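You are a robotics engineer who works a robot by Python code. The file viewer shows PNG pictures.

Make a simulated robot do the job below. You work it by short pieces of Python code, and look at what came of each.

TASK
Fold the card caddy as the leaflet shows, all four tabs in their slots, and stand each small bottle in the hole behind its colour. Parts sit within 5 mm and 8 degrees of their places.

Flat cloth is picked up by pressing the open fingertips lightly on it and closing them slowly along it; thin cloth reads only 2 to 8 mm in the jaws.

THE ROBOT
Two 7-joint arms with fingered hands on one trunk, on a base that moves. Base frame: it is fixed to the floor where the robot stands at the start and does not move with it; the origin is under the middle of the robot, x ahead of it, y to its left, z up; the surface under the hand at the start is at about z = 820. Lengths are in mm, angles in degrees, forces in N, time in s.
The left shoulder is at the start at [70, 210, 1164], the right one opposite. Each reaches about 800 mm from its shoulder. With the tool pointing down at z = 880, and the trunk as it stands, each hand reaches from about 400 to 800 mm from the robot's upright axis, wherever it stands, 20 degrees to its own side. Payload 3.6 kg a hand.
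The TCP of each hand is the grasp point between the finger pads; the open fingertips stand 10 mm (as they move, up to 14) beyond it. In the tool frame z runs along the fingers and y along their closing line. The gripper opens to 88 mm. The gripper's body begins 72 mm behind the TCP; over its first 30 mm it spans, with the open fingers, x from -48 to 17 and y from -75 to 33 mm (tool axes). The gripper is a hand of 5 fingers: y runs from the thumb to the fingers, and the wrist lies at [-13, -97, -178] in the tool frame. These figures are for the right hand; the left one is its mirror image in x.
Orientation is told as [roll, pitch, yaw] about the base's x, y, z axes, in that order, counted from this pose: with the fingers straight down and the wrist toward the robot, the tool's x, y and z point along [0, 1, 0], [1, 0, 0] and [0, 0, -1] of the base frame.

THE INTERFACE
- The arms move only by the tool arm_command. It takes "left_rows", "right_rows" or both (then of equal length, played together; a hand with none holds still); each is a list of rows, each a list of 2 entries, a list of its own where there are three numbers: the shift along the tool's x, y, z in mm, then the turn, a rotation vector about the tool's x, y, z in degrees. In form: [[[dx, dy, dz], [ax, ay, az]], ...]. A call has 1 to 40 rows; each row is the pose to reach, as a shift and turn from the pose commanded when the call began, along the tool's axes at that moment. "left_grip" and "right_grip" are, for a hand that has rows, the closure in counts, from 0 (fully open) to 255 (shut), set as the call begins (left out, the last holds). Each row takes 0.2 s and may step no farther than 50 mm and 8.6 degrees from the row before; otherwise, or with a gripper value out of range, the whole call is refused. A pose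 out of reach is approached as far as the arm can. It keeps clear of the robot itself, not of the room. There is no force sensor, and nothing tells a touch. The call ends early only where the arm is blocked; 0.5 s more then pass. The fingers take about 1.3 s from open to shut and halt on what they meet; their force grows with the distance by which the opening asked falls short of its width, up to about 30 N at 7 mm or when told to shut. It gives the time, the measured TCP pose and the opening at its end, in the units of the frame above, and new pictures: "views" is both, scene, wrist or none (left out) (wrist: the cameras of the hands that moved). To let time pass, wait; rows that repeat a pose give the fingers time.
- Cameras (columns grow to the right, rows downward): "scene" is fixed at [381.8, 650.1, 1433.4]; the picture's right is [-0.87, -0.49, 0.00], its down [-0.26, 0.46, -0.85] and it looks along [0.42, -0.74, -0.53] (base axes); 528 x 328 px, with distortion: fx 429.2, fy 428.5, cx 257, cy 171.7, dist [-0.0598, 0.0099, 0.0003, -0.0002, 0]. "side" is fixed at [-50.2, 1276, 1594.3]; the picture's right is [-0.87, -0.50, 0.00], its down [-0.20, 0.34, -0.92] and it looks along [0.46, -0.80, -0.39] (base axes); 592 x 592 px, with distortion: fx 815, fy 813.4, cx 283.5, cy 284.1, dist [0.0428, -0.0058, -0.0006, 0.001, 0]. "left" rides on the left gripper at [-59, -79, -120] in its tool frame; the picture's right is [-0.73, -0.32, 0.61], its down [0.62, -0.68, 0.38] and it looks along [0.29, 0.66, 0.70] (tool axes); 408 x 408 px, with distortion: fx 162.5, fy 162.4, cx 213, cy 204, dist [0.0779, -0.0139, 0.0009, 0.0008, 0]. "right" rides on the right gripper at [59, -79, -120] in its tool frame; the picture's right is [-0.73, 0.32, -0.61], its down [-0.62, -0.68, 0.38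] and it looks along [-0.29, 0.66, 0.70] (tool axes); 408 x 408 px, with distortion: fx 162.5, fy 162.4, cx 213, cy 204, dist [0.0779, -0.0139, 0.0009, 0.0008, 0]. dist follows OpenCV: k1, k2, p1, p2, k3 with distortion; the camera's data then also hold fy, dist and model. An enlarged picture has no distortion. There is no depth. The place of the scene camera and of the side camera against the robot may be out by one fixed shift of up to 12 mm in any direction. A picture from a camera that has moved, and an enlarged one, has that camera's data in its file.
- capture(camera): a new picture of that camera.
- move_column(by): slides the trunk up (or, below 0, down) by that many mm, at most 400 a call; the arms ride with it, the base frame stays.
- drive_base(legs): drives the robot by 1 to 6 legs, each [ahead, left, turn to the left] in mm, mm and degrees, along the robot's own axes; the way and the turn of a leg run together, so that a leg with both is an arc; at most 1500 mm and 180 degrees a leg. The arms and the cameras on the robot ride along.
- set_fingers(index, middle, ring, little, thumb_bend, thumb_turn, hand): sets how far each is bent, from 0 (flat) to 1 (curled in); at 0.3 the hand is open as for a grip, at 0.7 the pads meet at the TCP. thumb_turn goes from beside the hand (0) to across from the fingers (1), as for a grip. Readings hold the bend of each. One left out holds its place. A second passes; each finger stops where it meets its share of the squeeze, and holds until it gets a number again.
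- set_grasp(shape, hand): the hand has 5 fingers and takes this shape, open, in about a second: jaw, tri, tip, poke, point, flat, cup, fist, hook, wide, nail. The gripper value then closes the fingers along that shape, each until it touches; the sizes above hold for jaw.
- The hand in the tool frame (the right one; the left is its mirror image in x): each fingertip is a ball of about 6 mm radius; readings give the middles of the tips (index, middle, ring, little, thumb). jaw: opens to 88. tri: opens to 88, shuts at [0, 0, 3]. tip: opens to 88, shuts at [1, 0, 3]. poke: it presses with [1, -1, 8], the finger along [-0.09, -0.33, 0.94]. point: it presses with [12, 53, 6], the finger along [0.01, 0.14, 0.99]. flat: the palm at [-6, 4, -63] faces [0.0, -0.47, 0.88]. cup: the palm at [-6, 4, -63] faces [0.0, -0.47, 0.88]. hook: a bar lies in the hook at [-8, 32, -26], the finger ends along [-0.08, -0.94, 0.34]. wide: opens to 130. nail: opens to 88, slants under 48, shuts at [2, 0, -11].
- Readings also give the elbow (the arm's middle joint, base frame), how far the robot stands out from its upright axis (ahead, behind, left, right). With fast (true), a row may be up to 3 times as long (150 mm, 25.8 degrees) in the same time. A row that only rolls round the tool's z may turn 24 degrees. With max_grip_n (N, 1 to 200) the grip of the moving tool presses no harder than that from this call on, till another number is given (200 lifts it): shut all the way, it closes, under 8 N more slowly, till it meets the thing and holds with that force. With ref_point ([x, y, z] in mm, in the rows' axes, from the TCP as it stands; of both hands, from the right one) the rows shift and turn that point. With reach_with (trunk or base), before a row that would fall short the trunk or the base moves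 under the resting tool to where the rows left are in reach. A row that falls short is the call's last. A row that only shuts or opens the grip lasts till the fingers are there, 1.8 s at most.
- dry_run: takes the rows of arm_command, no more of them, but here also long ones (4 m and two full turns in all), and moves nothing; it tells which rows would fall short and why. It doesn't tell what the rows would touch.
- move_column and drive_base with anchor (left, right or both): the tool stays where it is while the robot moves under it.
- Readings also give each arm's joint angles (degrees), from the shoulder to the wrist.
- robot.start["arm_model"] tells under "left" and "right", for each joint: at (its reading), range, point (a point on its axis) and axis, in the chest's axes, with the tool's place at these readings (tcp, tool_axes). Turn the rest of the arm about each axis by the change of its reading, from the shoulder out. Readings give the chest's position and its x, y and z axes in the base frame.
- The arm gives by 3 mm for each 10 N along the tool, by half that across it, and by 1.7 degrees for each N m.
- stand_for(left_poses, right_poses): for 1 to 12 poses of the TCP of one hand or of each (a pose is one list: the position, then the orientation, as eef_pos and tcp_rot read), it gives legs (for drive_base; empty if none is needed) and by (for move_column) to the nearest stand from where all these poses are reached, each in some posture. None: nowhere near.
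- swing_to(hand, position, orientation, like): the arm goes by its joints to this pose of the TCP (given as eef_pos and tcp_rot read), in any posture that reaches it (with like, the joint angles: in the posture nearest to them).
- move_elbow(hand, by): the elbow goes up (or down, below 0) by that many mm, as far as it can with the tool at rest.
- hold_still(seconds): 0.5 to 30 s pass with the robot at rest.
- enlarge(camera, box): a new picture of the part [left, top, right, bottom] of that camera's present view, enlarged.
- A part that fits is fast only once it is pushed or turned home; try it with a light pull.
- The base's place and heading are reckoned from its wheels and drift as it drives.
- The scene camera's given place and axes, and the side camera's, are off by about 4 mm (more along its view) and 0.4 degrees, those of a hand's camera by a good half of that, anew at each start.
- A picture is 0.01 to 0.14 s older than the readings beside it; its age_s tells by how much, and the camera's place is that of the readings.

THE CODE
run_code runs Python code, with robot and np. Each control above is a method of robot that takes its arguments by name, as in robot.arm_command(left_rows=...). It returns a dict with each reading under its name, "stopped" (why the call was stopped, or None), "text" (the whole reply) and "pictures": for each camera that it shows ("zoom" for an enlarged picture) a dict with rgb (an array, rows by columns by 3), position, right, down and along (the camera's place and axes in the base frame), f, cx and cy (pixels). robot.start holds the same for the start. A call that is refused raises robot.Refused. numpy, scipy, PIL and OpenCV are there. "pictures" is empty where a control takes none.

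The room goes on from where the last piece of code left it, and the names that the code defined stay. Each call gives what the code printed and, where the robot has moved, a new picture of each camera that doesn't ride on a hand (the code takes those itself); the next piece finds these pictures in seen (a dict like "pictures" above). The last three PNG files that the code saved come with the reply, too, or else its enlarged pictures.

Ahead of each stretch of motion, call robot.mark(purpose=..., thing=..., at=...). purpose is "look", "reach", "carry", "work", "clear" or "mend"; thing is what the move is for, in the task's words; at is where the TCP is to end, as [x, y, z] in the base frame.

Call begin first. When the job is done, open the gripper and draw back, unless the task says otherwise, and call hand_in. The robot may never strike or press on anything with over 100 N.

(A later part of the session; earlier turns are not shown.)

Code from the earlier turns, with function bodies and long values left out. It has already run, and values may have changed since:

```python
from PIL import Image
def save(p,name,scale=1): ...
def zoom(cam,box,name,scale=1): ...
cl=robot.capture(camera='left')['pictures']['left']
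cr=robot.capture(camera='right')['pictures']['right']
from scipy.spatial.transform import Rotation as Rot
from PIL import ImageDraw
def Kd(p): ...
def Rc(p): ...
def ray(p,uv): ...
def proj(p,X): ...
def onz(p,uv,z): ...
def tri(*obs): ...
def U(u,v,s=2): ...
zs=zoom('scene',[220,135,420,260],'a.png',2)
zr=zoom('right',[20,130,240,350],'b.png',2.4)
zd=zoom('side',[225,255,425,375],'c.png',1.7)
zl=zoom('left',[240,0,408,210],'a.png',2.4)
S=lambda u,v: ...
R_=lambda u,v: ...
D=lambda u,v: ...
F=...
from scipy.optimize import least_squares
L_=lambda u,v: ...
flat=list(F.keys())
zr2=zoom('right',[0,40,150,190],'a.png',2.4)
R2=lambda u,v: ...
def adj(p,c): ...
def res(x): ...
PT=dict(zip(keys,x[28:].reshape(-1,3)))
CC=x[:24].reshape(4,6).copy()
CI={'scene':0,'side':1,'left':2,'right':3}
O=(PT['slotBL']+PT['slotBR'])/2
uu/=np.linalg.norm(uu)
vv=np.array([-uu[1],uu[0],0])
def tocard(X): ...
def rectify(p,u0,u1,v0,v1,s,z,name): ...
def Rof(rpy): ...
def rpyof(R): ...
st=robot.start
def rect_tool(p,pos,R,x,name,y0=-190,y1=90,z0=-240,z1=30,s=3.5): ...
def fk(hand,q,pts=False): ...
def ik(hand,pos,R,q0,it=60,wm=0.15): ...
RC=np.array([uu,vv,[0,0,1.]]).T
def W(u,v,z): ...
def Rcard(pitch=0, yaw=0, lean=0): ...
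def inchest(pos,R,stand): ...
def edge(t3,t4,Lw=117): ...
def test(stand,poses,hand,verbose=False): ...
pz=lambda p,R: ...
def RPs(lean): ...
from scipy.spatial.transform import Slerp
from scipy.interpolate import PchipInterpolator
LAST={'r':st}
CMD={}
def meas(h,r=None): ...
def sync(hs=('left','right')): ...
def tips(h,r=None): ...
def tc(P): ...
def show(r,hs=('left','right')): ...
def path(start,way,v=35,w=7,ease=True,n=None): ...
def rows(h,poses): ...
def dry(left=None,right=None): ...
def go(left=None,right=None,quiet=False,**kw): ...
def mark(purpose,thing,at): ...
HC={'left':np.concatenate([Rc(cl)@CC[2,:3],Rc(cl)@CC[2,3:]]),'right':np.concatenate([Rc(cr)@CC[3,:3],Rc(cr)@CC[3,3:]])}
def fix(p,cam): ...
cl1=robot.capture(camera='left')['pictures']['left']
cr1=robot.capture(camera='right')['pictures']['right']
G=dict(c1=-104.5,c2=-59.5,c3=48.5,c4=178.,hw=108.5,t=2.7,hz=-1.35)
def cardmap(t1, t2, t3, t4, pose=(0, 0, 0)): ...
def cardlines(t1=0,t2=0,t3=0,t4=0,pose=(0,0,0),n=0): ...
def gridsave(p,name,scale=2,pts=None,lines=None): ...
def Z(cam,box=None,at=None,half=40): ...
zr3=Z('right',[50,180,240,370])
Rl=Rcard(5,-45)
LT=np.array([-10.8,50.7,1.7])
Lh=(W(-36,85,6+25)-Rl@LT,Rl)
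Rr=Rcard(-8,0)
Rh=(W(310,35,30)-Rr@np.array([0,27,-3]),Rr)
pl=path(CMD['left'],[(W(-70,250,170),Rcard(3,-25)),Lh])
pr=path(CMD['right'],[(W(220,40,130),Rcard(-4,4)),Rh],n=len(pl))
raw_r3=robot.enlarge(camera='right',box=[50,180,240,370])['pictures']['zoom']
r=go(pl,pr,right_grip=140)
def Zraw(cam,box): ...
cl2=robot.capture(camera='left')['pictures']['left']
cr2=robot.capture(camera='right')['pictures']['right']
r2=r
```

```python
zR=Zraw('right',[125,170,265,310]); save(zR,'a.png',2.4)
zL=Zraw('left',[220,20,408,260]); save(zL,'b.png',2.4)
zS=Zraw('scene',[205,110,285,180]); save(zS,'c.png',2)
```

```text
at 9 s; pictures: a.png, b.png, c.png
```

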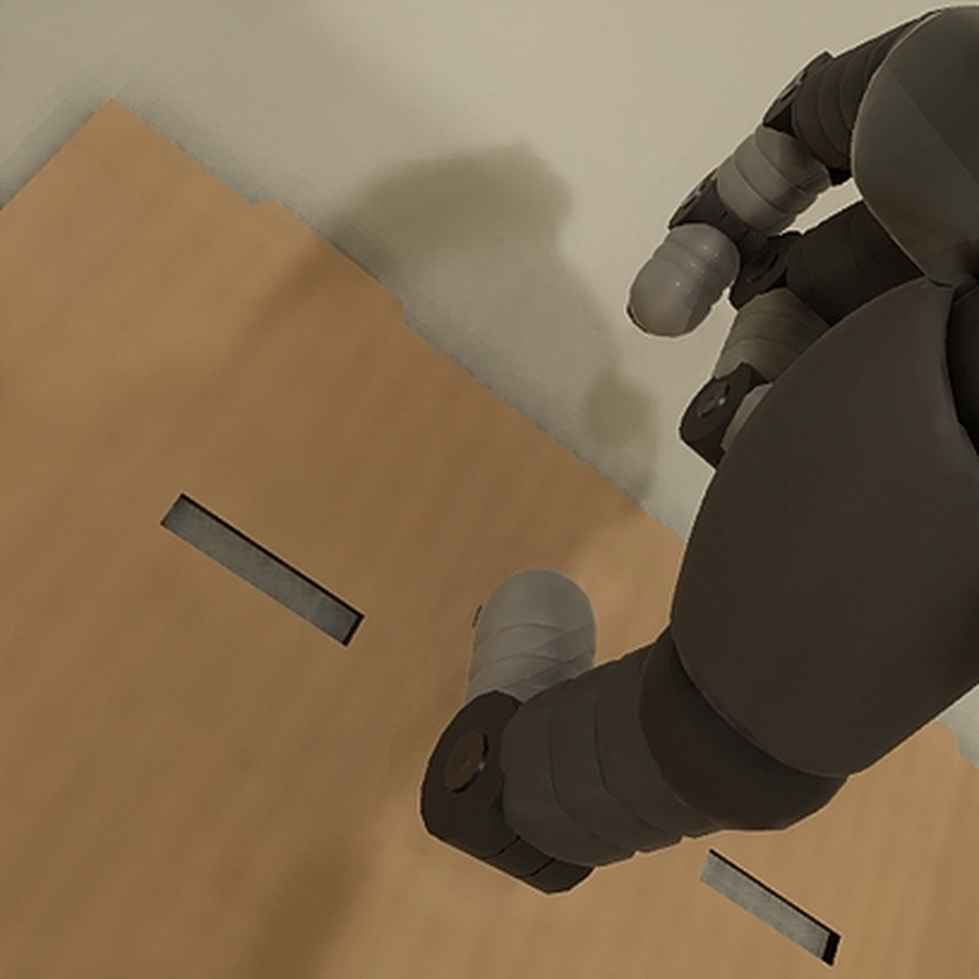

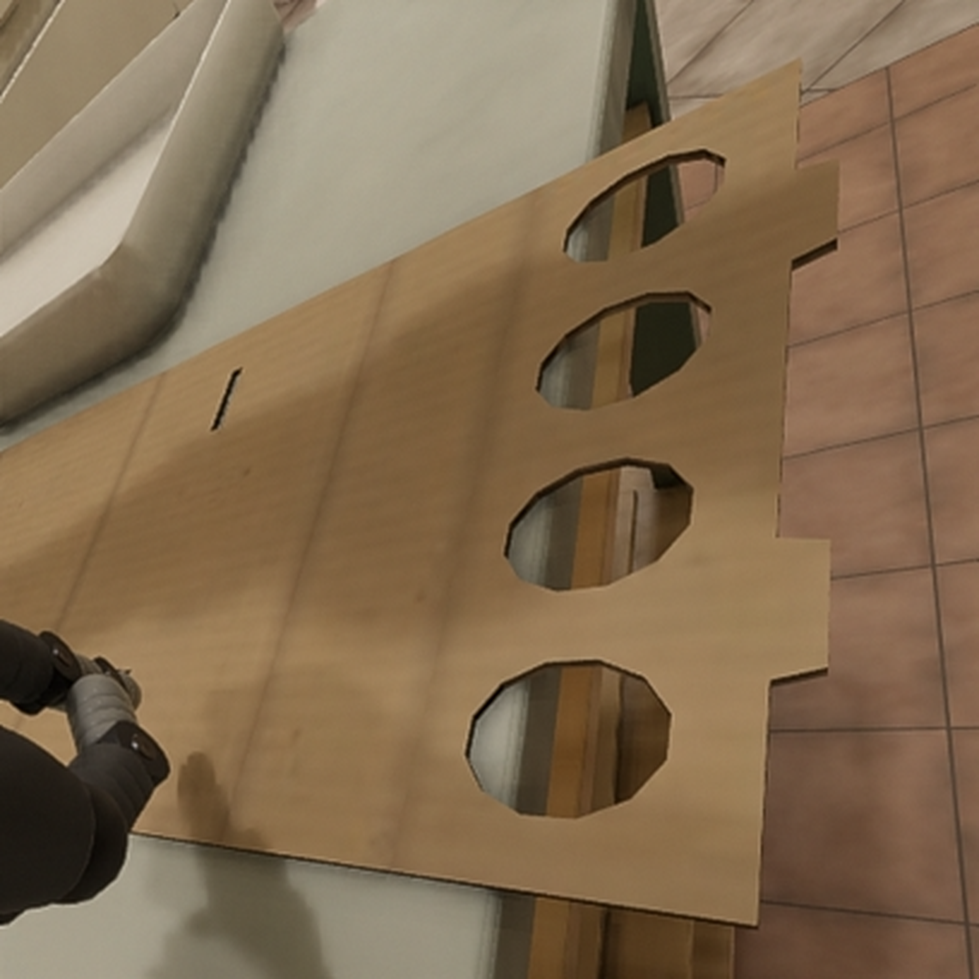

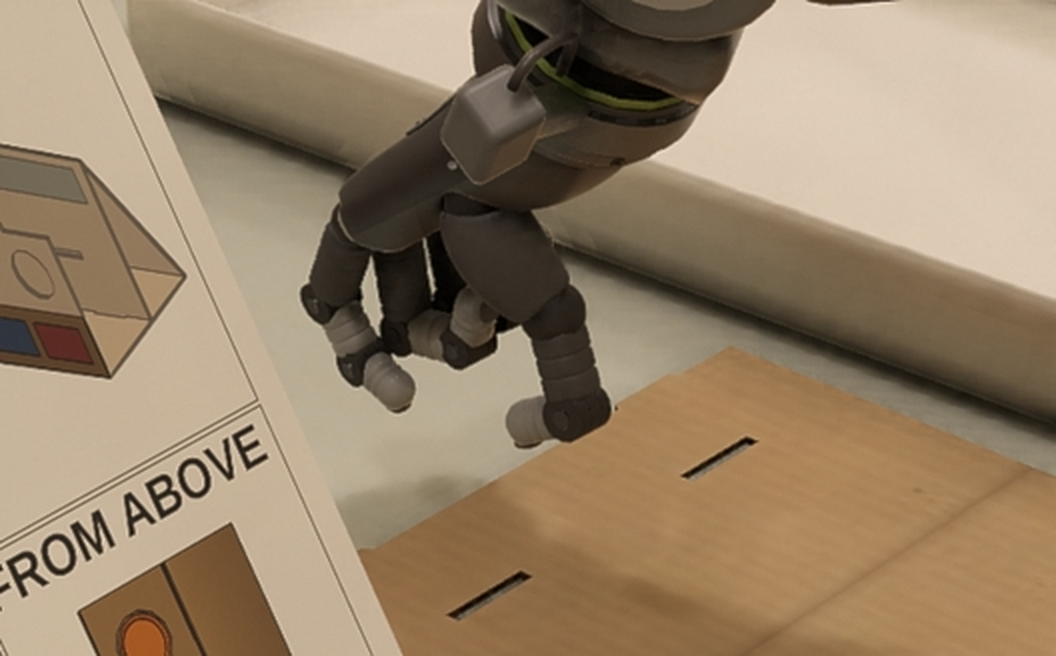

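```python
names=['un','c1','c2','c3','c4','uf','ut','hw','sb','sbl','sw','uw','vw','uh','h1','h2','tn','tf']
d0=dict(un=-162,c1=-104.5,c2=-59.5,c3=48.5,c4=178,uf=295,ut=298,hw=108.5,sb=69.3,sbl=16,sw=2.4,uw=253.5,vw=51.5,uh=-132.6,h1=77.3,h2=25.7,tn=-169,tf=14)
def feat(k,d):
    T=dict(nearL=(d['un'],d['hw']),nearR=(d['un'],-d['hw']),farR=(d['uf'],-d['hw']),farL=(d['uf'],d['hw']),slotBL=(0,d['sb']),slotBR=(0,-d['sb']),slotFL=(d['uw'],d['vw']),slotFR=(d['uw'],-d['vw']),
     h1=(d['uh'],d['h1']),h2=(d['uh'],d['h2']),h3=(d['uh'],-d['h2']),h4=(d['uh'],-d['h1']),c3L=(d['c3'],d['hw']),c4L=(d['c4'],d['hw']),c3R=(d['c3'],-d['hw']),c2R=(d['c2'],-d['hw']),c2L=(d['c2'],d['hw']),c1L=(d['c1'],d['hw']),c1R=(d['c1'],-d['hw']),c4R=(d['c4'],-d['hw']),
     tfa=(d['ut'],d['sb']+d['tf']),tfb=(d['ut'],d['sb']-d['tf']),tna=(d['tn'],d['vw']+d['tf']-1),tnb=(d['tn'],d['vw']-d['tf']+1),tnc=(d['tn'],-d['vw']+d['tf']-1),tnd=(d['tn'],-d['vw']-d['tf']+1))
    if k in T: return np.array([*T[k],0.])
    s,a,b=k  # slot corners
    c=T[s]; return np.array([c[0]+a*d['sw'],c[1]+b*d['sbl'],0.])
OB=[]  # (epoch, cam, viewid, pic, uv, key, sigma)
cn={id(zs):'scene',id(zd):'side',id(zl):'left',id(zr):'right',id(zr2):'right'}
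for k in flat:
    for p,uv in F[k]: OB.append((0,cn[id(p)],cn[id(p)]+'0',p,uv,k,1.2 if k[0]=='c' else .7))
for k,uv in dict(c1L=(215,372),c1R=(569,707),c2L=(315,317),c2R=(632,628),c3R=(745,485),c4R=(840,364),tna=(130,555),tnb=(184,603),tnc=(335,735),tnd=(383,777)).items(): OB.append((0,'right','right0',zr,U(*uv,2.4),k,1.2))
for k,uv in {'farL':(666,79),'slotFL':(690,197),'slotFR':(808,338),'slotBL':(204,582),'slotBR':(482,853),'c3L':(256,393),'c4L':(515,197),'c3R':(636,785)}.items(): OB.append((1,'right','right1',raw_r3,U(*uv,2.4),k,1))
for k,uv in {'farL':(113,98),'tfa':(272,200),'tfb':(403,300),('slotFL',1,1):(182,492),('slotFL',-1,1):(160,523),('slotFL',1,-1):(365,616),('slotFL',-1,-1):(346,646),('slotFR',1,1):(711,849),('slotFR',-1,1):(699,881),('slotFR',1,-1):(840,936),('slotFR',-1,-1):(833,966)}.items(): OB.append((1,'right','right2',zR,U(*uv,2.4),k,.8))
for k,uv in {'farR':(666,683),'c4L':(30,756)}.items(): OB.append((1,'right','right2',cr2,U(*uv,2.4),k,3))
for k,uv in {'nearL':(757,922),'nearR':(801,58),'tna':(828,666),'tnb':(831,540),'tnc':(837,237),'tnd':(839,162),'slotBR':(227,399),'c2R':(391,263),'c3R':(162,373),'c1R':(534,190),'c1L':(391,868)}.items(): OB.append((1,'left','left2',zL,U(*uv,2.4),k,2 if k[0]=='c' else .8))
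for k,uv in {'farR':(731,345),'slotFL':(489,595),'slotFR':(720,457)}.items(): OB.append((0,'scene','scene0',zS,U(*uv,2),k,1.2))
TIPO=[('right',zR,U(668,295,2.4),tips('right',r2)[0],'right2'),('right',zR,U(538,624,2.4),tips('right',r2)[4],'right2'),('scene',zS,U(396,390,2),tips('right',r2)[0],'right2'),('scene',zS,U(527,419,2),tips('right',r2)[4],'right2')]
views=['left0','right0','right1','right2','left2']; free=['red','orange','green','blue','boardA','boardB','leafc']
def unpack(x):
    o={};i=0
    for n,l in (('C',24),('sh',3),('c0',4),('c1',4),('d',len(names)),('V',30),('P',3*len(free))): o[n]=x[i:i+l]; i+=l
    return o
Rz=lambda a:Rot.from_euler('z',a,degrees=True).as_matrix()
def res2(x):
    o=unpack(x); C=o['C'].reshape(4,6); d=dict(zip(names,o['d'])); V=dict(zip(views,o['V'].reshape(5,6))); r=[]; cache={}
    def cam(c,vid,p):
        if id(p) in cache: return cache[id(p)]
        k=C[CI[c]].copy()
        if CI[c]<2: k[:3]+=o['sh']
        else: M=Rc(p); k=np.concatenate([M.T@k[:3],M.T@k[3:]])+V[vid]
        cache[id(p)]=adj(p,k); return cache[id(p)]
    Rr=[Rz(o['c0'][3]),Rz(o['c1'][3])]; Oo=[o['c0'][:3],o['c1'][:3]]
    for ep,c,vid,p,uv,k,s in OB: r+=list((proj(cam(c,vid,p),Oo[ep]+Rr[ep]@feat(k,d))[0]-uv)/s)
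    for k,X in zip(free,o['P'].reshape(-1,3)):
        for p,uv in F[k]: r+=list((proj(cam(cn[id(p)],cn[id(p)]+'0',p),X)[0]-uv)/0.8)
    for c,p,uv,X,vid in TIPO:
        X=X+V[vid][:3]
        if c=='scene': X=Oo[0]+Rr[0]@Rr[1].T@(X-Oo[1])
        r+=list((proj(cam(c,vid,p),X)[0]-uv)/2.5)
    r+=list((C[:2,:3]/3).ravel())+list((C[:2,3:]/0.3).ravel())+list((C[2:,:3]/1.6).ravel())+list((C[2:,3:]/0.2).ravel())+list(o['sh']/6)
    Vv=o['V'].reshape(5,6); r+=list((Vv[:,:3]/0.4).ravel())+list((Vv[:,3:]/0.08).ravel())+[(o['c0'][2]-o['c1'][2])/0.3]
    return np.array(r)
x0=np.concatenate([np.zeros(27),[*O,-11.13],[*O,-11.13],[d0[n] for n in names],np.zeros(30),np.array([PT[k] for k in free]).ravel()])
sol=least_squares(res2,x0,loss='soft_l1',x_scale='jac'); o=unpack(sol.x)
np.set_printoptions(precision=2)
print(np.sqrt(np.mean(sol.fun**2))); print(o['C'].reshape(4,6),o['sh'],o['c0'],o['c1']); DM=dict(zip(names,o['d'].round(1))); print({k:float(v) for k,v in DM.items()}); print(o['V'].reshape(5,6))
cov=np.linalg.inv(sol.jac.T@sol.jac); print('sd c1',np.sqrt(np.diag(cov))[31:35])
print([(OB[i][2],OB[i][5],sol.fun[2*i:2*i+2].round(1)) for i in range(len(OB)) if np.abs(sol.fun[2*i:2*i+2]).max()>1.8]); n=2*len(OB)+sum(2*len(F[k]) for k in free); print(sol.fun[n:n+8])
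```

```text
0.5741826267638606
[[ 1.16  0.86 -1.62 -0.05 -0.03 -0.17]
 [-1.07 -0.22  1.18  0.01 -0.19  0.08]
 [ 0.08 -0.28  3.66 -0.09 -0.27  0.08]
 [-0.17 -0.71 -0.68 -0.19  0.3  -0.15]] [ 0.3   2.64 -1.35] [ 639.28 -178.65  823.8   -11.13] [ 641.64 -175.61  823.72  -11.06]
{'un': -162.7, 'c1': -104.8, 'c2': -59.0, 'c3': 48.5, 'c4': 179.5, 'uf': 297.8, 'ut': 301.1, 'hw': 109.1, 'sb': 69.7, 'sbl': 15.9, 'sw': 2.4, 'uw': 255.3, 'vw': 51.7, 'uh': -133.2, 'h1': 77.8, 'h2': 25.8, 'tn': -169.7, 'tf': 13.2}
[[ 0.1   0.11 -0.15  0.07 -0.    0.08]
 [-0.11 -0.12  0.01 -0.01  0.05 -0.05]
 [ 0.21 -0.15  0.03 -0.05 -0.08 -0.02]
 [-0.09  0.18  0.03  0.02  0.01  0.05]
 [-0.1  -0.02  0.08 -0.01  0.01 -0.06]]
sd c1 [0.78 0.98 1.17 0.11]
[('side0', 'nearL', array([-1.2, -2.1])), ('left0', 'farL', array([ 0.8, -1.9])), ('right0', 'c3L', array([-1.9,  1.1])), ('right2', 'c4L', array([-2.6,  0.6])), ('left2', 'tnb', array([-0.3,  1.8]))]
[-0.06 -0.89 -0.46  0.2  -0.41 -0.1  -0.08  0.06]
at 9 s; pictures: none, as the robot has not moved
```

```python
np.set_printoptions(precision=1)
Cn=o['C'].reshape(4,6).copy(); Cn[:2,:3]+=o['sh']
HC={'left':Cn[2],'right':Cn[3]}
O0,yaw0=o['c0'][:3].copy(),o['c0'][3]
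def setframe(Onew,yaw):
    global O,RC,YAW,uu,vv
    O=np.array(Onew,float); YAW=yaw; RC=Rz(yaw); uu,vv=RC[:,0],RC[:,1]
setframe(o['c1'][:3],o['c1'][3])
BOT={k:Rz(yaw0).T@(X-O0) for k,X in zip(free,o['P'].reshape(-1,3))}; print(BOT)
def fix(p,cam):
    if cam in HC: M=Rc(p); return adj(p,np.concatenate([M.T@HC[cam][:3],M.T@HC[cam][3:]]))
    q=adj(p,Cn[CI[cam]]); T=Rz(YAW-yaw0)
    q['position']=O+T@(q['position']-O0)
    for k in('right','down','along'): q[k]=T@q[k]
    return q
G.update(c1=-104.8,c2=-59.,c3=48.5,c4=179.5,hw=109.)
def cardlines(t1=0,t2=0,t3=0,t4=0,pose=(0,0,0),n=0):
    f=cardmap(t1,t2,t3,t4,pose); h=G['hw']; L=[]; un,tn,uf,ut=-162.7,-169.7,297.8,301.1
    def add(pl,pan): L.append([W(*f(u,v,n,pan)) for u,v in pl])
    add([(G['c1'],h),(un,h),(un,66),(tn,64.2),(tn,39.2),(un,37.4),(un,-37.4),(tn,-39.2),(tn,-64.2),(un,-66),(un,-h),(G['c1'],-h)],'deck')
    for a,b,pan in((G['c1'],G['c2'],'front'),(G['c2'],G['c3'],'base'),(G['c3'],G['c4'],'back')): add([(a,h),(a,-h),(b,-h),(b,h),(a,h)],pan)
    add([(G['c4'],h),(uf,h),(uf,84),(ut,83),(ut,56.4),(uf,55.4),(uf,-55.4),(ut,-56.4),(ut,-83),(uf,-84),(uf,-h),(G['c4'],-h)],'wall')
    for s in(1,-1):
        add([(-2.4,s*53.8),(2.4,s*53.8),(2.4,s*85.6),(-2.4,s*85.6),(-2.4,s*53.8)],'base')
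        add([(252.9,s*35.8),(257.7,s*35.8),(257.7,s*67.6),(252.9,s*67.6),(252.9,s*35.8)],'wall')
    for v in(77.7,25.9,-25.9,-77.7): add([(-133.2+17.4*np.cos(a),v+17.4*np.sin(a)) for a in np.linspace(0,2*np.pi,13)],'deck')
    return L
def tipto(h,i,P,R=None,tool=None):
    R=CMD[h][1] if R is None else R; t=np.array(LAST['r'][h+'_fingertips'][i]) if tool is None else np.array(tool)
    return (np.array(P)-R@t,R)
print(tc(tips('left'))[0],tc(tips('right'))[[0,4]])
RT=np.array(LAST['r']['right_fingertips'][0])
Lp=tipto('left',0,W(-36,85,6-2)); Rp=tipto('right',0,W(308,35,5.8+2))
mark('reach','card caddy',Rp[0])
r=go(path(CMD['left'],[Lp],n=4),path(CMD['right'],[Rp],n=4))
print(tc(tips('left'))[0],tc(tips('right'))[[0,4]])
def look(cam,at,half,name,scale=2.4,lines=None,pts=None):
    p=Z(cam,at=at,half=half); gridsave(p,name,scale if cam in HC else 2 if cam=='scene' else 1.6,pts=pts,lines=lines); return p
pS=look('scene',tips('right')[0],22,'a.png',pts=tips('right')[[0,4]],lines=cardlines())
pR=look('right',tips('right')[0],40,'b.png',pts=tips('right')[[0,4]],lines=cardlines())
pL=look('left',tips('left')[0],50,'c.png',pts=tips('left')[[0]],lines=cardlines())
```

```text
{'red': array([ 57.1, 230.7,  98.3]), 'orange': array([ -0.2, 219.9,  98.3]), 'green': array([ 38.9, 294.8,  98.4]), 'blue': array([-20.3, 290.2,  98.4]), 'boardA': array([-90.8, 214.3,   7.9]), 'boardB': array([ 68.7, 163.5,   7.6]), 'leafc': array([159.8, 155.1,  -1.4])}
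[-41.2  82.4  33.7] [[307.2  35.   41.6]
 [254.9  35.4  50.9]]
t 10.7 stopped None
left tcp(card) [-65.1 128.3   7.1] open 0.1 q [  79.   18. -110.  109.   36.  -42.   57.] err [-0.9 -0.2  5.8] [ 0.1  0.2 -0.1]
   tips tool [[-10.8, 50.7, 1.7], [7.7, -5.8, -48.8], [21.2, -8.4, -51.6], [30.7, -7.9, -55.5], [-14.3, 25.7, -23.3]] bend [0.29, 1.0, 1.0, 1.0, 0.99, 0.87]
right tcp(card) [281.2  34.1  14.5] open 40.0 q [ 77.  14. -94.  16.  82. -49.  22.] err [ 1.   0.5 12.1] [ 0.2 -0.1  0.1]
   tips tool [[1.5, 26.7, -9.2], [-6.8, -2.7, -39.0], [-20.7, -5.9, -47.6], [-30.2, -6.7, -51.8], [1.9, -26.4, -11.2]] bend [0.59, 0.93, 0.95, 0.96, 0.39, 1.0]
[-37.   84.8   9.7] [[309.   35.6  19.9]
 [256.6  35.9  29.2]]
at 11 s; pictures: scene, side, a.png, b.png, c.png
```

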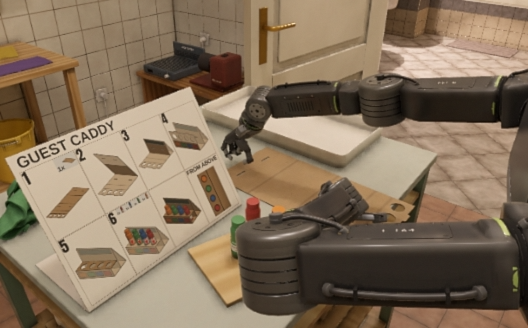

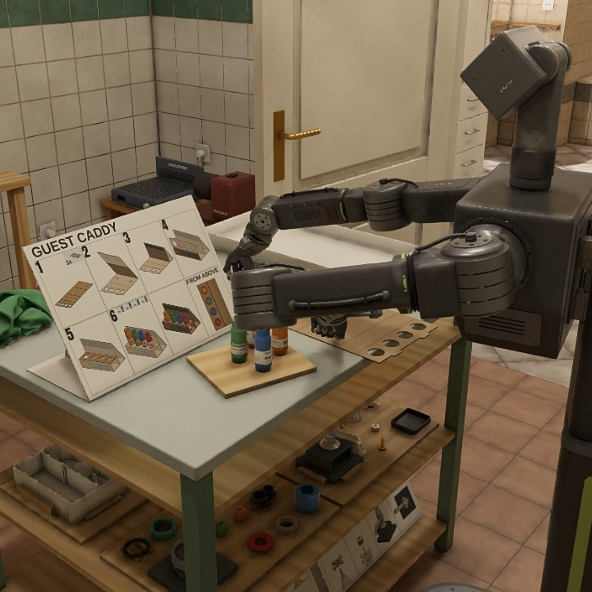

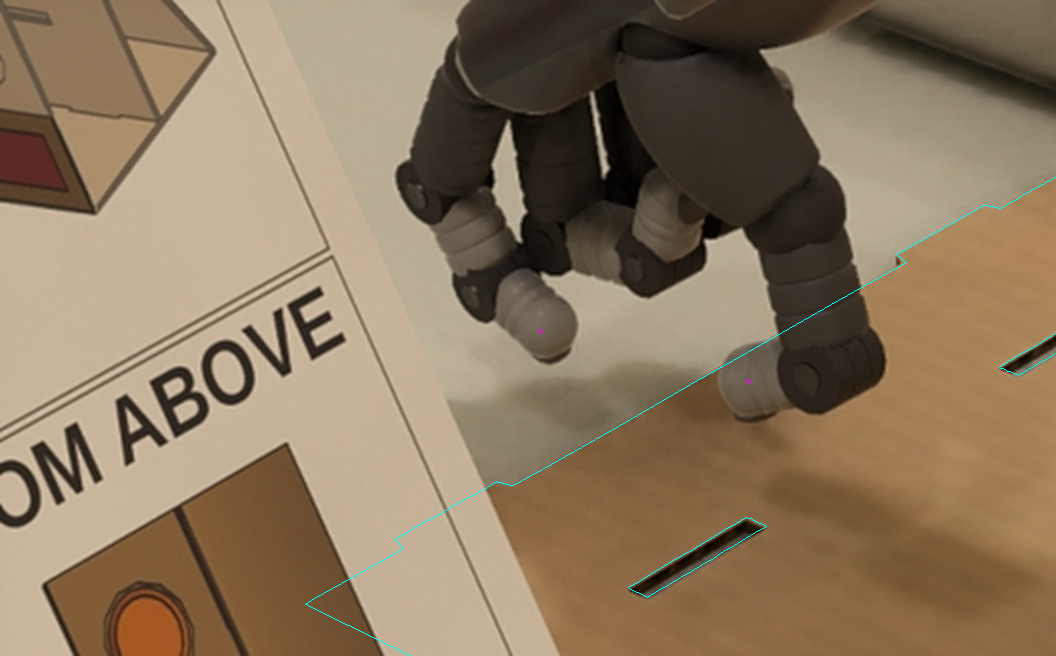

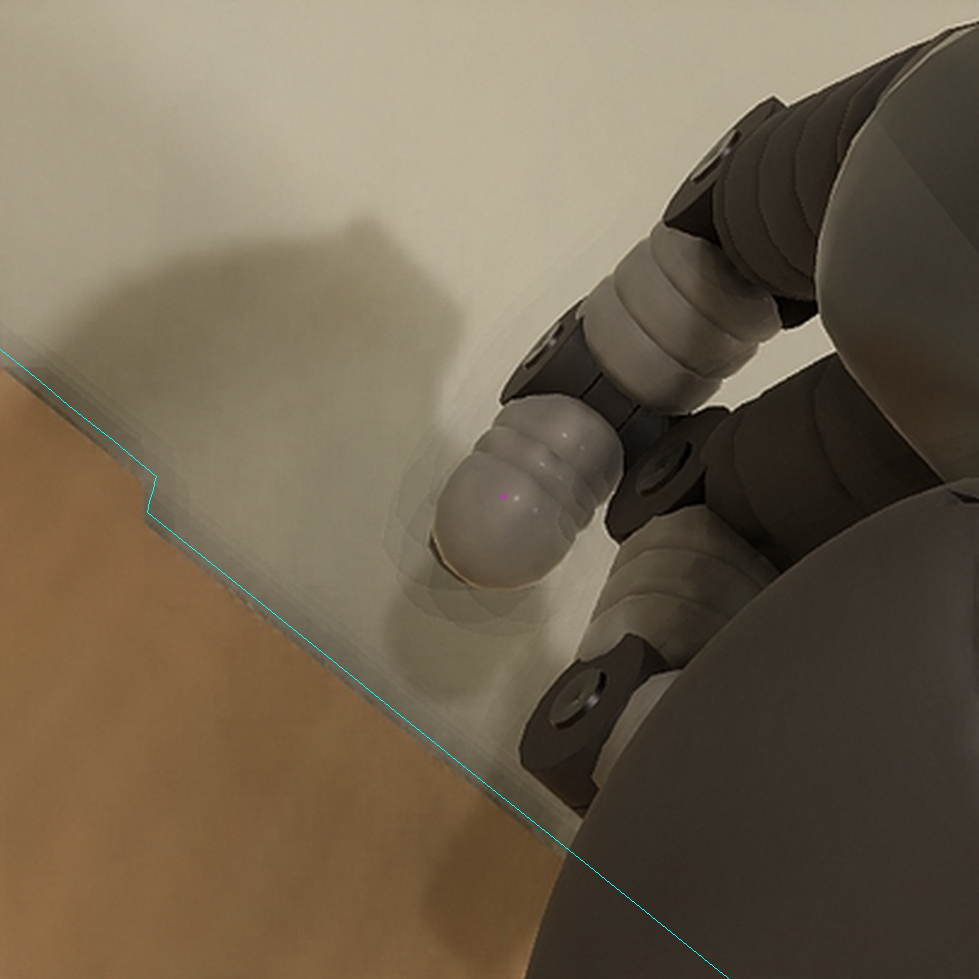

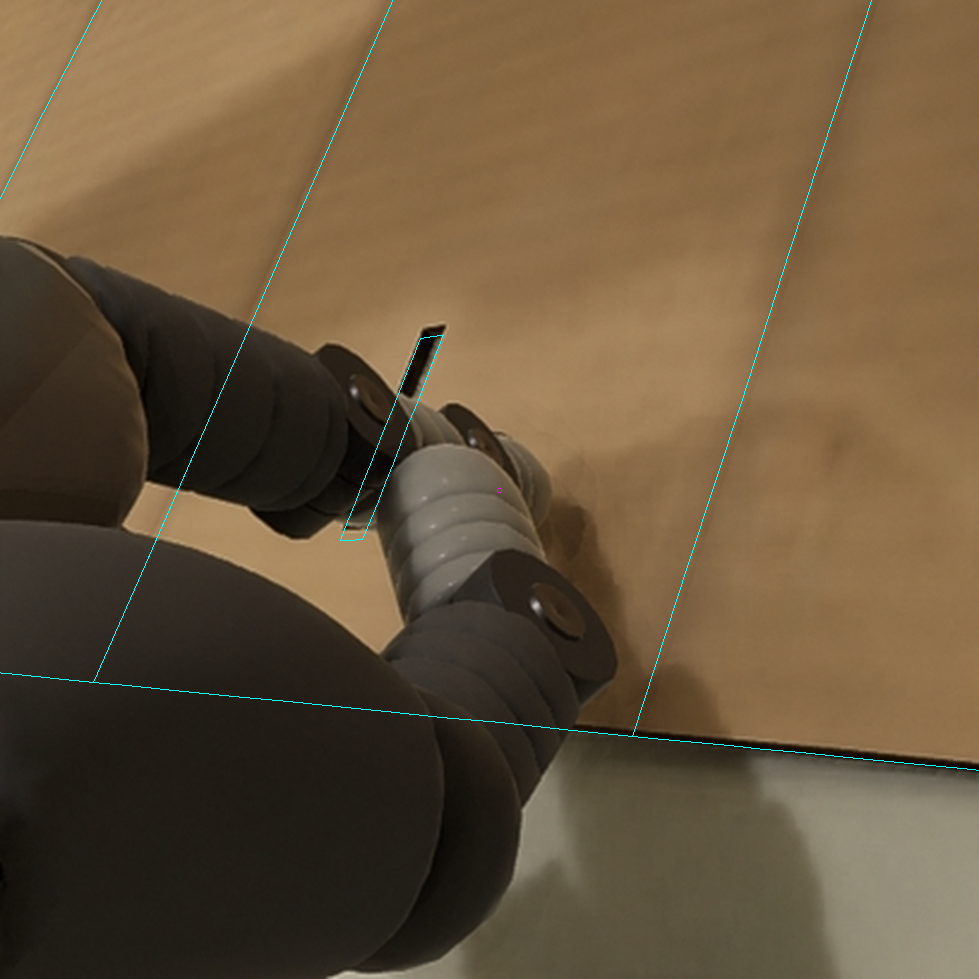

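```python
print(r['text'])
q=robot.capture(camera='left'); print(q.keys()); print(q['text'])
print(r2['chest position'],r2['chest axes'])
print(q['pictures']['left']['position'], meas('left')[0]+meas('left')[1]@np.array([-59,-79,-120]))
q=robot.capture(camera='right'); print(q['pictures']['right']['position'], meas('right')[0]+meas('right')[1]@np.array([59,-79,-120]))
d_=robot.dry_run(right_rows=[[[0,0,0],[0,0,0]],[[0,0,12],[0,0,0]]]); print(d_['text'])
d_=robot.dry_run(right_rows=[[[0,0,0],[0,0,0]]],left_rows=[[[0,0,0],[0,0,0]]]); print(d_['text']); print(tips('left')[0],tips('right')[0])
```

```text
time: 10.7
left_eef_pos: [602.4, -37.2, 830.8]
left_tcp_rot: [-0.1, -4.8, -56.2]
left_opening: 0.1
left_shape: point
left_bend: [0.29, 1.0, 1.0, 1.0, 0.99, 0.87]
left_fingertips: [[-10.8, 50.7, 1.7], [7.7, -5.8, -48.8], [21.2, -8.4, -51.6], [30.7, -7.9, -55.5], [-14.3, 25.7, -23.3]]
left_joint angles: [79.2, 18.3, -109.7, 108.9, 35.8, -42.0, 57.0]
left_elbow: [533.4, 339.9, 1098.4]
right_eef_pos: [924.2, -196.1, 838.2]
right_tcp_rot: [0.2, 7.9, -11.0]
right_opening: 40.0
right_shape: nail
right_bend: [0.59, 0.93, 0.95, 0.96, 0.39, 1.0]
right_fingertips: [[1.5, 26.7, -9.2], [-6.8, -2.7, -39.0], [-20.7, -5.9, -47.6], [-30.2, -6.7, -51.8], [1.9, -26.4, -11.2]]
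right_joint angles: [77.4, 13.5, -93.7, 16.2, 82.4, -48.6, 21.8]
right_elbow: [563.6, -194.4, 1096.2]
right hand out of reach, approached as far as the arm can: row 3 (row 3: the arm is stretched; short by 5.0 mm and 0.0 degrees)
left joints allow a turn about the tool's z of: [30.0, -120.0]
right joints allow a turn about the tool's z of: [0.0, 0.0]
trunk travel left (down, up): [-700.0, 240.0]
robot x, y, heading: [184.6, 40.9, 3.0]
stands out: [790.0, 267.0, 343.0, 331.0]
chest position: [187.1, 39.9, 1165.0]
chest axes: [[0.9988, 0.0498, -0.0036], [-0.0498, 0.9988, 0.0004], [0.0037, -0.0003, 1.0]]
dict_keys(['stopped', 'text', 'taken', 'pictures'])
taken
[186.0, 39.5, 1161.3] [[0.9988, 0.0498, -0.0036], [-0.0498, 0.9988, 0.0006], [0.0036, -0.0004, 1.0]]
[503.8   4.7 943.6] [504.2   3.9 943.9]
[ 872.8 -126.7  969.2] [ 874.8 -126.8  968.1]
every row is in reach
right fingertips at the last pose, as now bent (base frame): [[945.0, -201.0, 833.0], [919.0, -204.0, 866.0], [915.0, -217.0, 874.0], [913.0, -226.0, 879.0], [894.0, -191.0, 841.0]]
every row is in reach
left fingertips at the last pose, as now bent (base frame): [[621.0, -85.0, 834.0], [603.0, -24.0, 879.0], [613.0, -15.0, 883.0], [621.0, -9.0, 887.0], [603.0, -65.0, 857.0]]
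right fingertips at the last pose, as now bent (base frame): [[947.0, -201.0, 845.0], [921.0, -204.0, 878.0], [916.0, -218.0, 886.0], [914.0, -227.0, 891.0], [895.0, -191.0, 853.0]]
[621.6 -85.3 833.4] [ 951.7 -199.9  843.6]
at 11 s; pictures: scene, side
```

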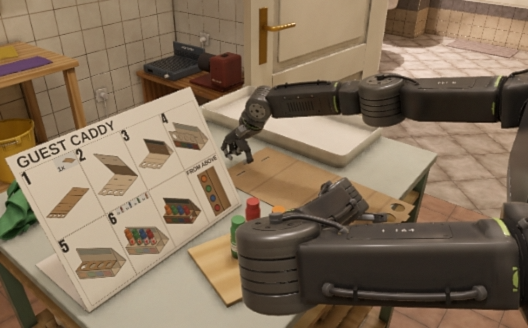

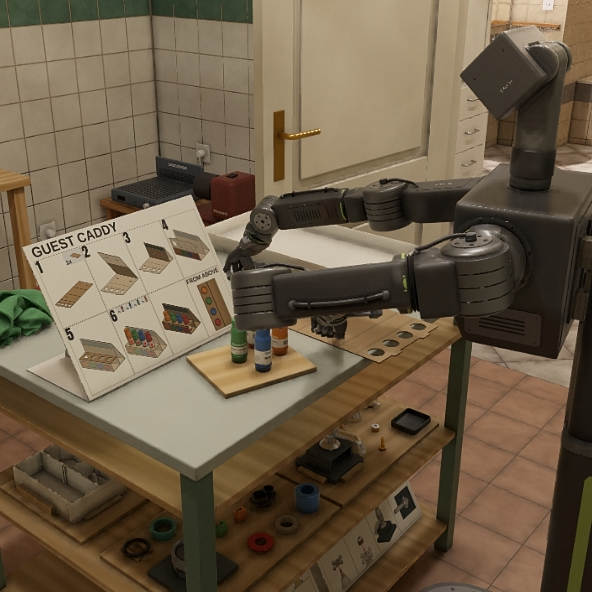

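```python
mark('reach','card caddy',Rp[0])
r=robot.move_column(by=-70,anchor='both'); LAST['r']=r; sync(); show(r); print(r['text'][-700:])
print(tc(tips('left'))[0],tc(tips('right'))[[0,4]])
d_=robot.dry_run(right_rows=[[[0,0,0],[0,0,0]]],left_rows=[[[0,0,0],[0,0,0]]]); print(d_['text']); print(tips('left')[0],tips('right')[0]); print(d_.keys())
def go(left=None,right=None,quiet=False,**kw):
    A={h:list(a) for h,a in (('left',left),('right',right)) if a}
    n=max(map(len,A.values()))
    for h in A: A[h]+= [A[h][-1]]*(n-len(A[h])); kw[h+'_rows']=rows(h,A[h])
    r=robot.arm_command(**kw); LAST['r']=r
    for h in A: CMD[h]=A[h][-1]
    bad=r['stopped'] or 'out of reach' in r['text'] or 'short' in r['text']
    if not quiet or bad: show(r,tuple(A))
    if bad: print('!!',r['text']); sync(tuple(A))
    r['bad']=bool(bad)
    return r
```

```text
t 12.5 stopped None
left tcp(card) [-65.2 128.3   7.1] open 0.1 q [  89.   19. -107.  115.   46.  -45.   56.] err [0. 0. 0.] [0. 0. 0.]
   tips tool [[-10.8, 50.7, 1.7], [7.7, -5.8, -48.8], [21.2, -8.4, -51.6], [30.7, -7.9, -55.5], [-14.3, 25.7, -23.3]] bend [0.29, 1.0, 1.0, 1.0, 0.99, 0.87]
right tcp(card) [279.3  33.7  15.5] open 40.0 q [  87.   23. -100.   36.   82.  -55.   32.] err [0. 0. 0.] [0. 0. 0.]
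   tips tool [[1.5, 26.7, -9.2], [-6.8, -2.7, -39.0], [-20.7, -5.9, -47.6], [-30.2, -6.7, -51.8], [1.9, -26.4, -11.2]] bend [0.59, 0.93, 0.95, 0.96, 0.39, 1.0]
114.7, 46.2, -44.7, 56.5]
left_elbow: [535.5, 344.4, 1084.4]
right_eef_pos: [922.2, -196.1, 839.2]
right_tcp_rot: [0.2, 7.9, -11.1]
right_opening: 40.0
right_shape: nail
right_bend: [0.59, 0.93, 0.95, 0.96, 0.39, 1.0]
right_fingertips: [[1.5, 26.7, -9.2], [-6.8, -2.7, -39.0], [-20.7, -5.9, -47.6], [-30.2, -6.7, -51.8], [1.9, -26.4, -11.2]]
right_joint angles: [86.7, 22.8, -100.3, 35.7, 82.4, -55.0, 32.5]
right_elbow: [560.0, -243.9, 1075.7]
trunk travel left (down, up): [-630.0, 310.0]
robot x, y, heading: [184.6, 40.9, 3.0]
stands out: [788.0, 267.0, 348.0, 366.0]
chest position: [187.7, 39.5, 1096.0]
chest axes: [[0.9988, 0.0497, -0.0036], [-0.0497, 0.9988, 0.0007], [0.0037, -0.0005, 1.0]]
[-37.1  84.8   9.7] [[307.   35.1  20.9]
 [254.7  35.6  30.2]]
every row is in reach
left fingertips at the last pose, as now bent (base frame): [[621.0, -84.0, 833.0], [603.0, -24.0, 878.0], [613.0, -15.0, 881.0], [621.0, -9.0, 885.0], [603.0, -65.0, 856.0]]
right fingertips at the last pose, as now bent (base frame): [[947.0, -200.0, 846.0], [921.0, -203.0, 879.0], [916.0, -216.0, 887.0], [914.0, -225.0, 892.0], [895.0, -190.0, 854.0]]
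[621.5 -85.3 833.4] [ 949.7 -200.   844.6]
dict_keys(['stopped', 'text', 'every row is in reach', 'left fingertips at the last pose, as now bent (base frame)', 'right fingertips at the last pose, as now bent (base frame)', 'pictures'])
at 13 s; pictures: scene, side
```

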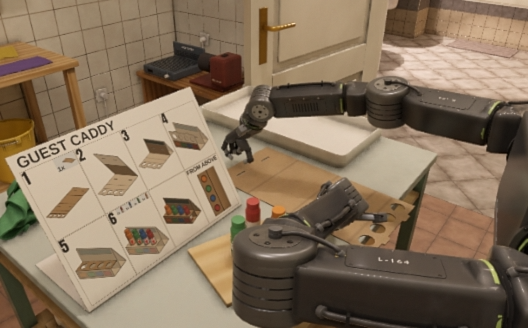

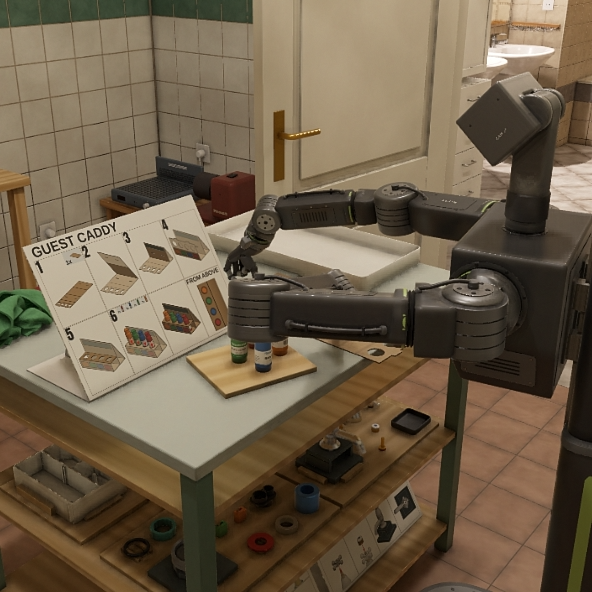

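```python
Lp=tipto('left',0,W(-37,85,3.0)); Rp=tipto('right',0,W(308,35,5.0))
r=go(path(CMD['left'],[Lp],n=4),path(CMD['right'],[Rp],n=4))
print(tc(tips('left'))[0],tc(tips('right'))[[0,4]],r['chest position'])
pS=look('scene',tips('right')[0],22,'a.png',pts=tips('right')[[0,4]])
pR=look('right',tips('right')[0],34,'b.png',pts=tips('right')[[0,4]],lines=cardlines())
pL=look('left',tips('left')[0],34,'c.png',pts=tips('left')[[0]])
```

```text
t 14.7 stopped None
left tcp(card) [-66.2 129.8  -0.7] open 80.7 q [  88.   20. -108.  114.   45.  -44.   56.] err [-1.1  1.3 -1.1] [ 0.  0. -0.]
   tips tool [[-11.8, 52.2, -0.5], [7.7, -5.8, -48.8], [21.2, -8.4, -51.6], [30.7, -7.9, -55.5], [-14.3, 25.7, -23.3]] bend [0.29, 1.0, 1.0, 1.0, 0.99, 0.87]
right tcp(card) [276.8  32.9   0.5] open 40.0 q [  85.   23. -100.   36.   82.  -54.   33.] err [-3.5 -0.7  0.9] [-0.   0.   0.1]
   tips tool [[1.5, 26.7, -9.2], [-6.8, -2.7, -39.0], [-20.7, -5.9, -47.6], [-30.2, -6.7, -51.8], [1.9, -26.4, -11.2]] bend [0.59, 0.93, 0.95, 0.96, 0.39, 1.0]
[-37.9  84.7   4.2] [[304.5  34.4   5.9]
 [252.2  34.7  15.2]] [187.5, 39.5, 1096.1]
at 15 s; pictures: scene, side, a.png, b.png, c.png
```

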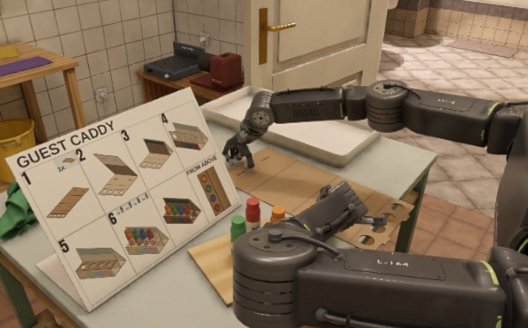

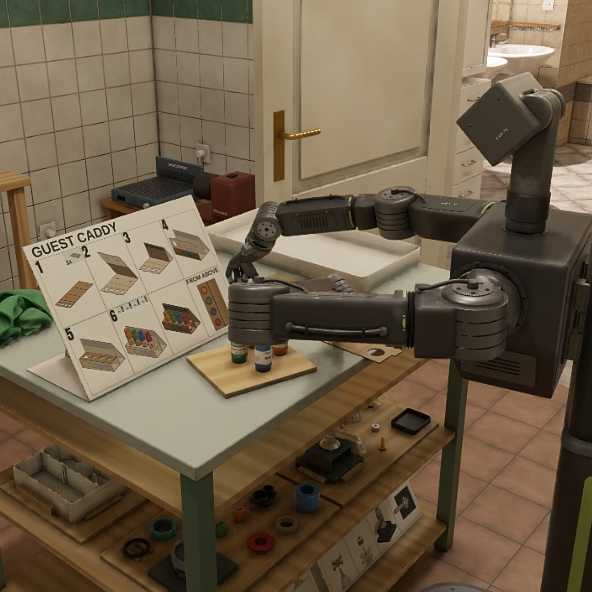

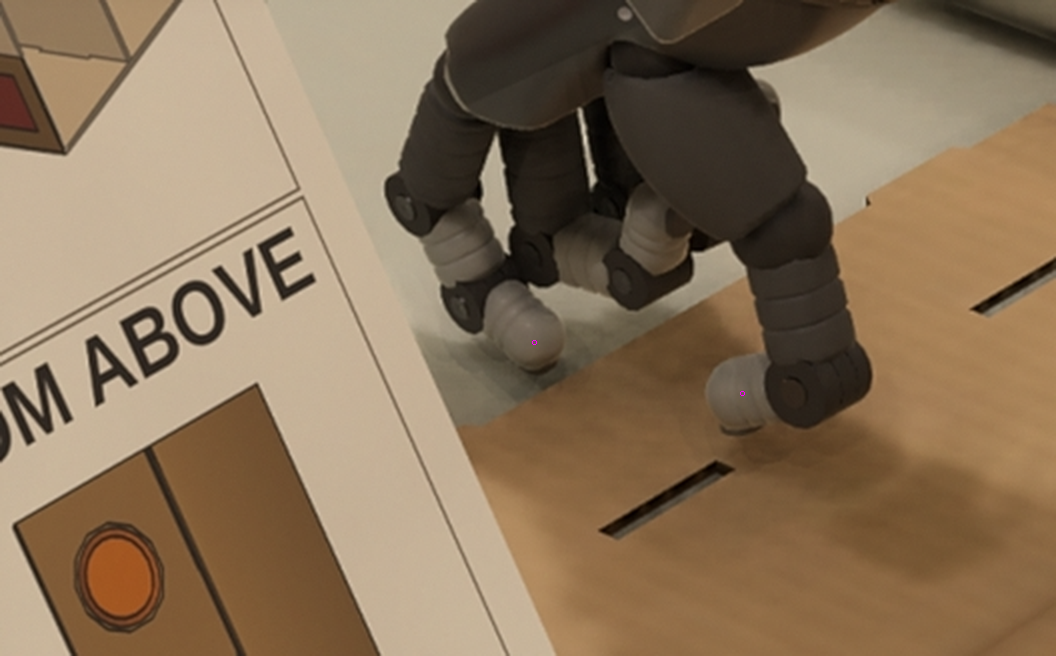

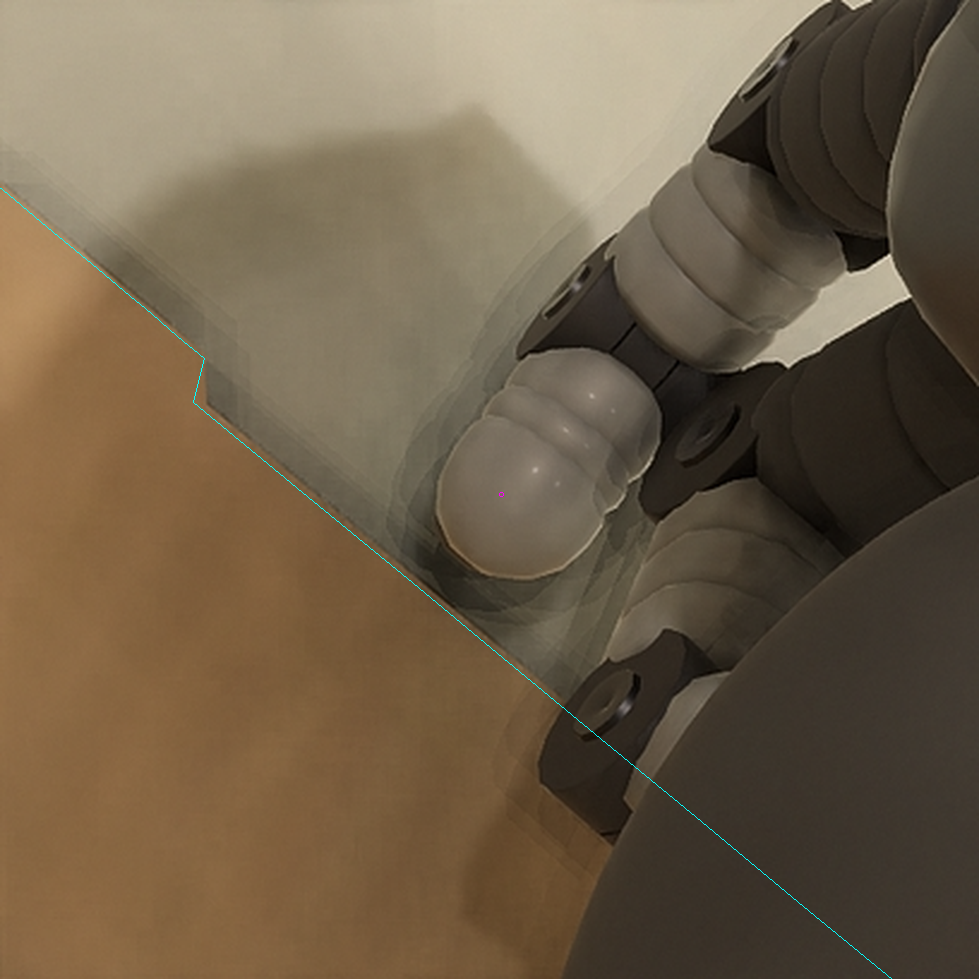

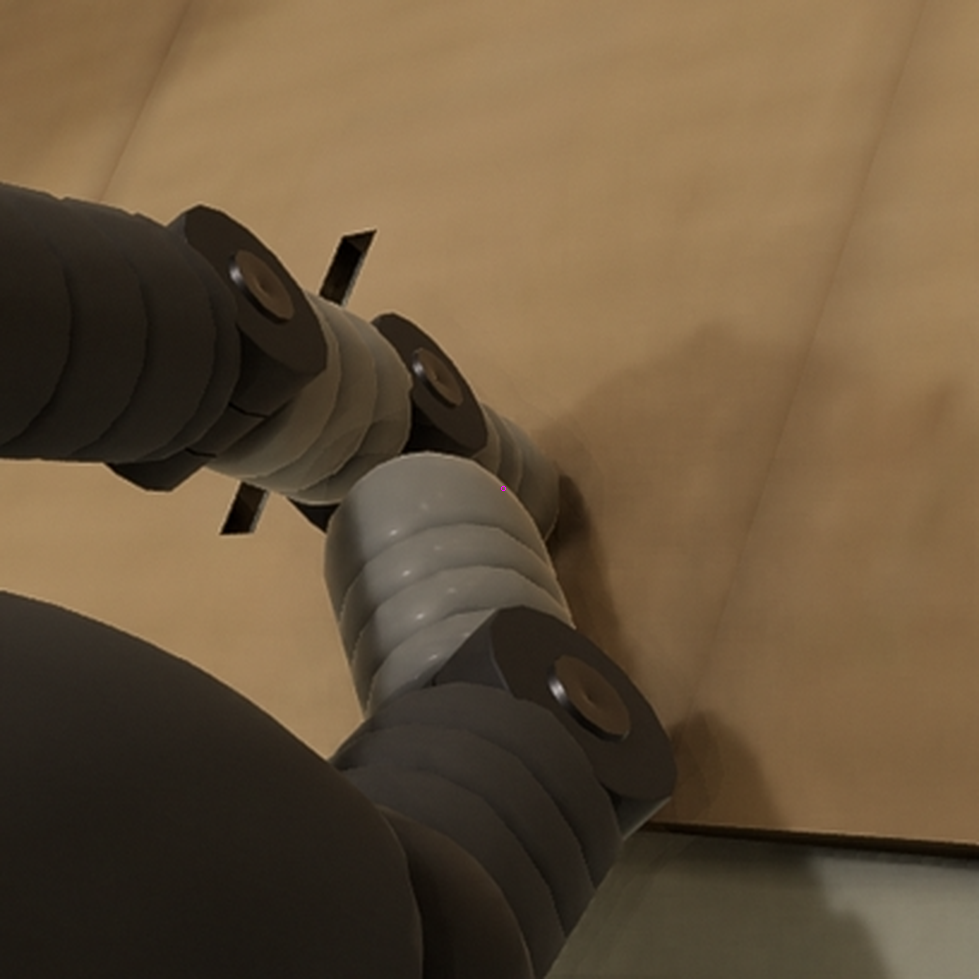

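```python
def sh(h,du=0,dv=0,dz=0,base=None):
    p,R=base or CMD[h]; return (p+RC@np.array([du,dv,dz],float),R)
r=go([sh('left',dz=-1.2)],[sh('right',du=0.5,dz=-2.7)])
print(tc(tips('left'))[0],tc(tips('right'))[[0,4]],r['chest position'])
pS=look('scene',tips('right')[0],14,'a.png',pts=tips('right')[[0,4]])
pR=look('right',tips('right')[0],34,'b.png',pts=tips('right')[[0,4]],lines=cardlines())
```

```text
t 15.3 stopped None
left tcp(card) [-66.3 130.   -1. ] open 0.0 q [  88.   20. -108.  114.   45.  -44.   57.] err [-1.2  1.5 -0.2] [-0.1 -0.1 -0. ]
   tips tool [[-12.2, 52.4, 0.3], [7.7, -5.8, -48.8], [21.2, -8.4, -51.6], [30.7, -7.9, -55.5], [-14.3, 25.7, -23.3]] bend [0.28, 1.0, 1.0, 1.0, 0.99, 0.87]
right tcp(card) [278.6  32.4  -2.2] open 40.0 q [  85.   22. -100.   34.   82.  -53.   32.] err [-2.2 -1.1  0.9] [-0.   0.   0.1]
   tips tool [[1.5, 26.7, -9.2], [-6.8, -2.7, -39.0], [-20.7, -5.9, -47.6], [-30.2, -6.7, -51.8], [1.9, -26.4, -11.2]] bend [0.59, 0.93, 0.95, 0.96, 0.39, 1.0]
[-38.1  84.4   3.2] [[306.3  33.9   3.2]
 [254.   34.3  12.5]] [187.7, 39.6, 1096.0]
at 15 s; pictures: scene, side, a.png, b.png
```

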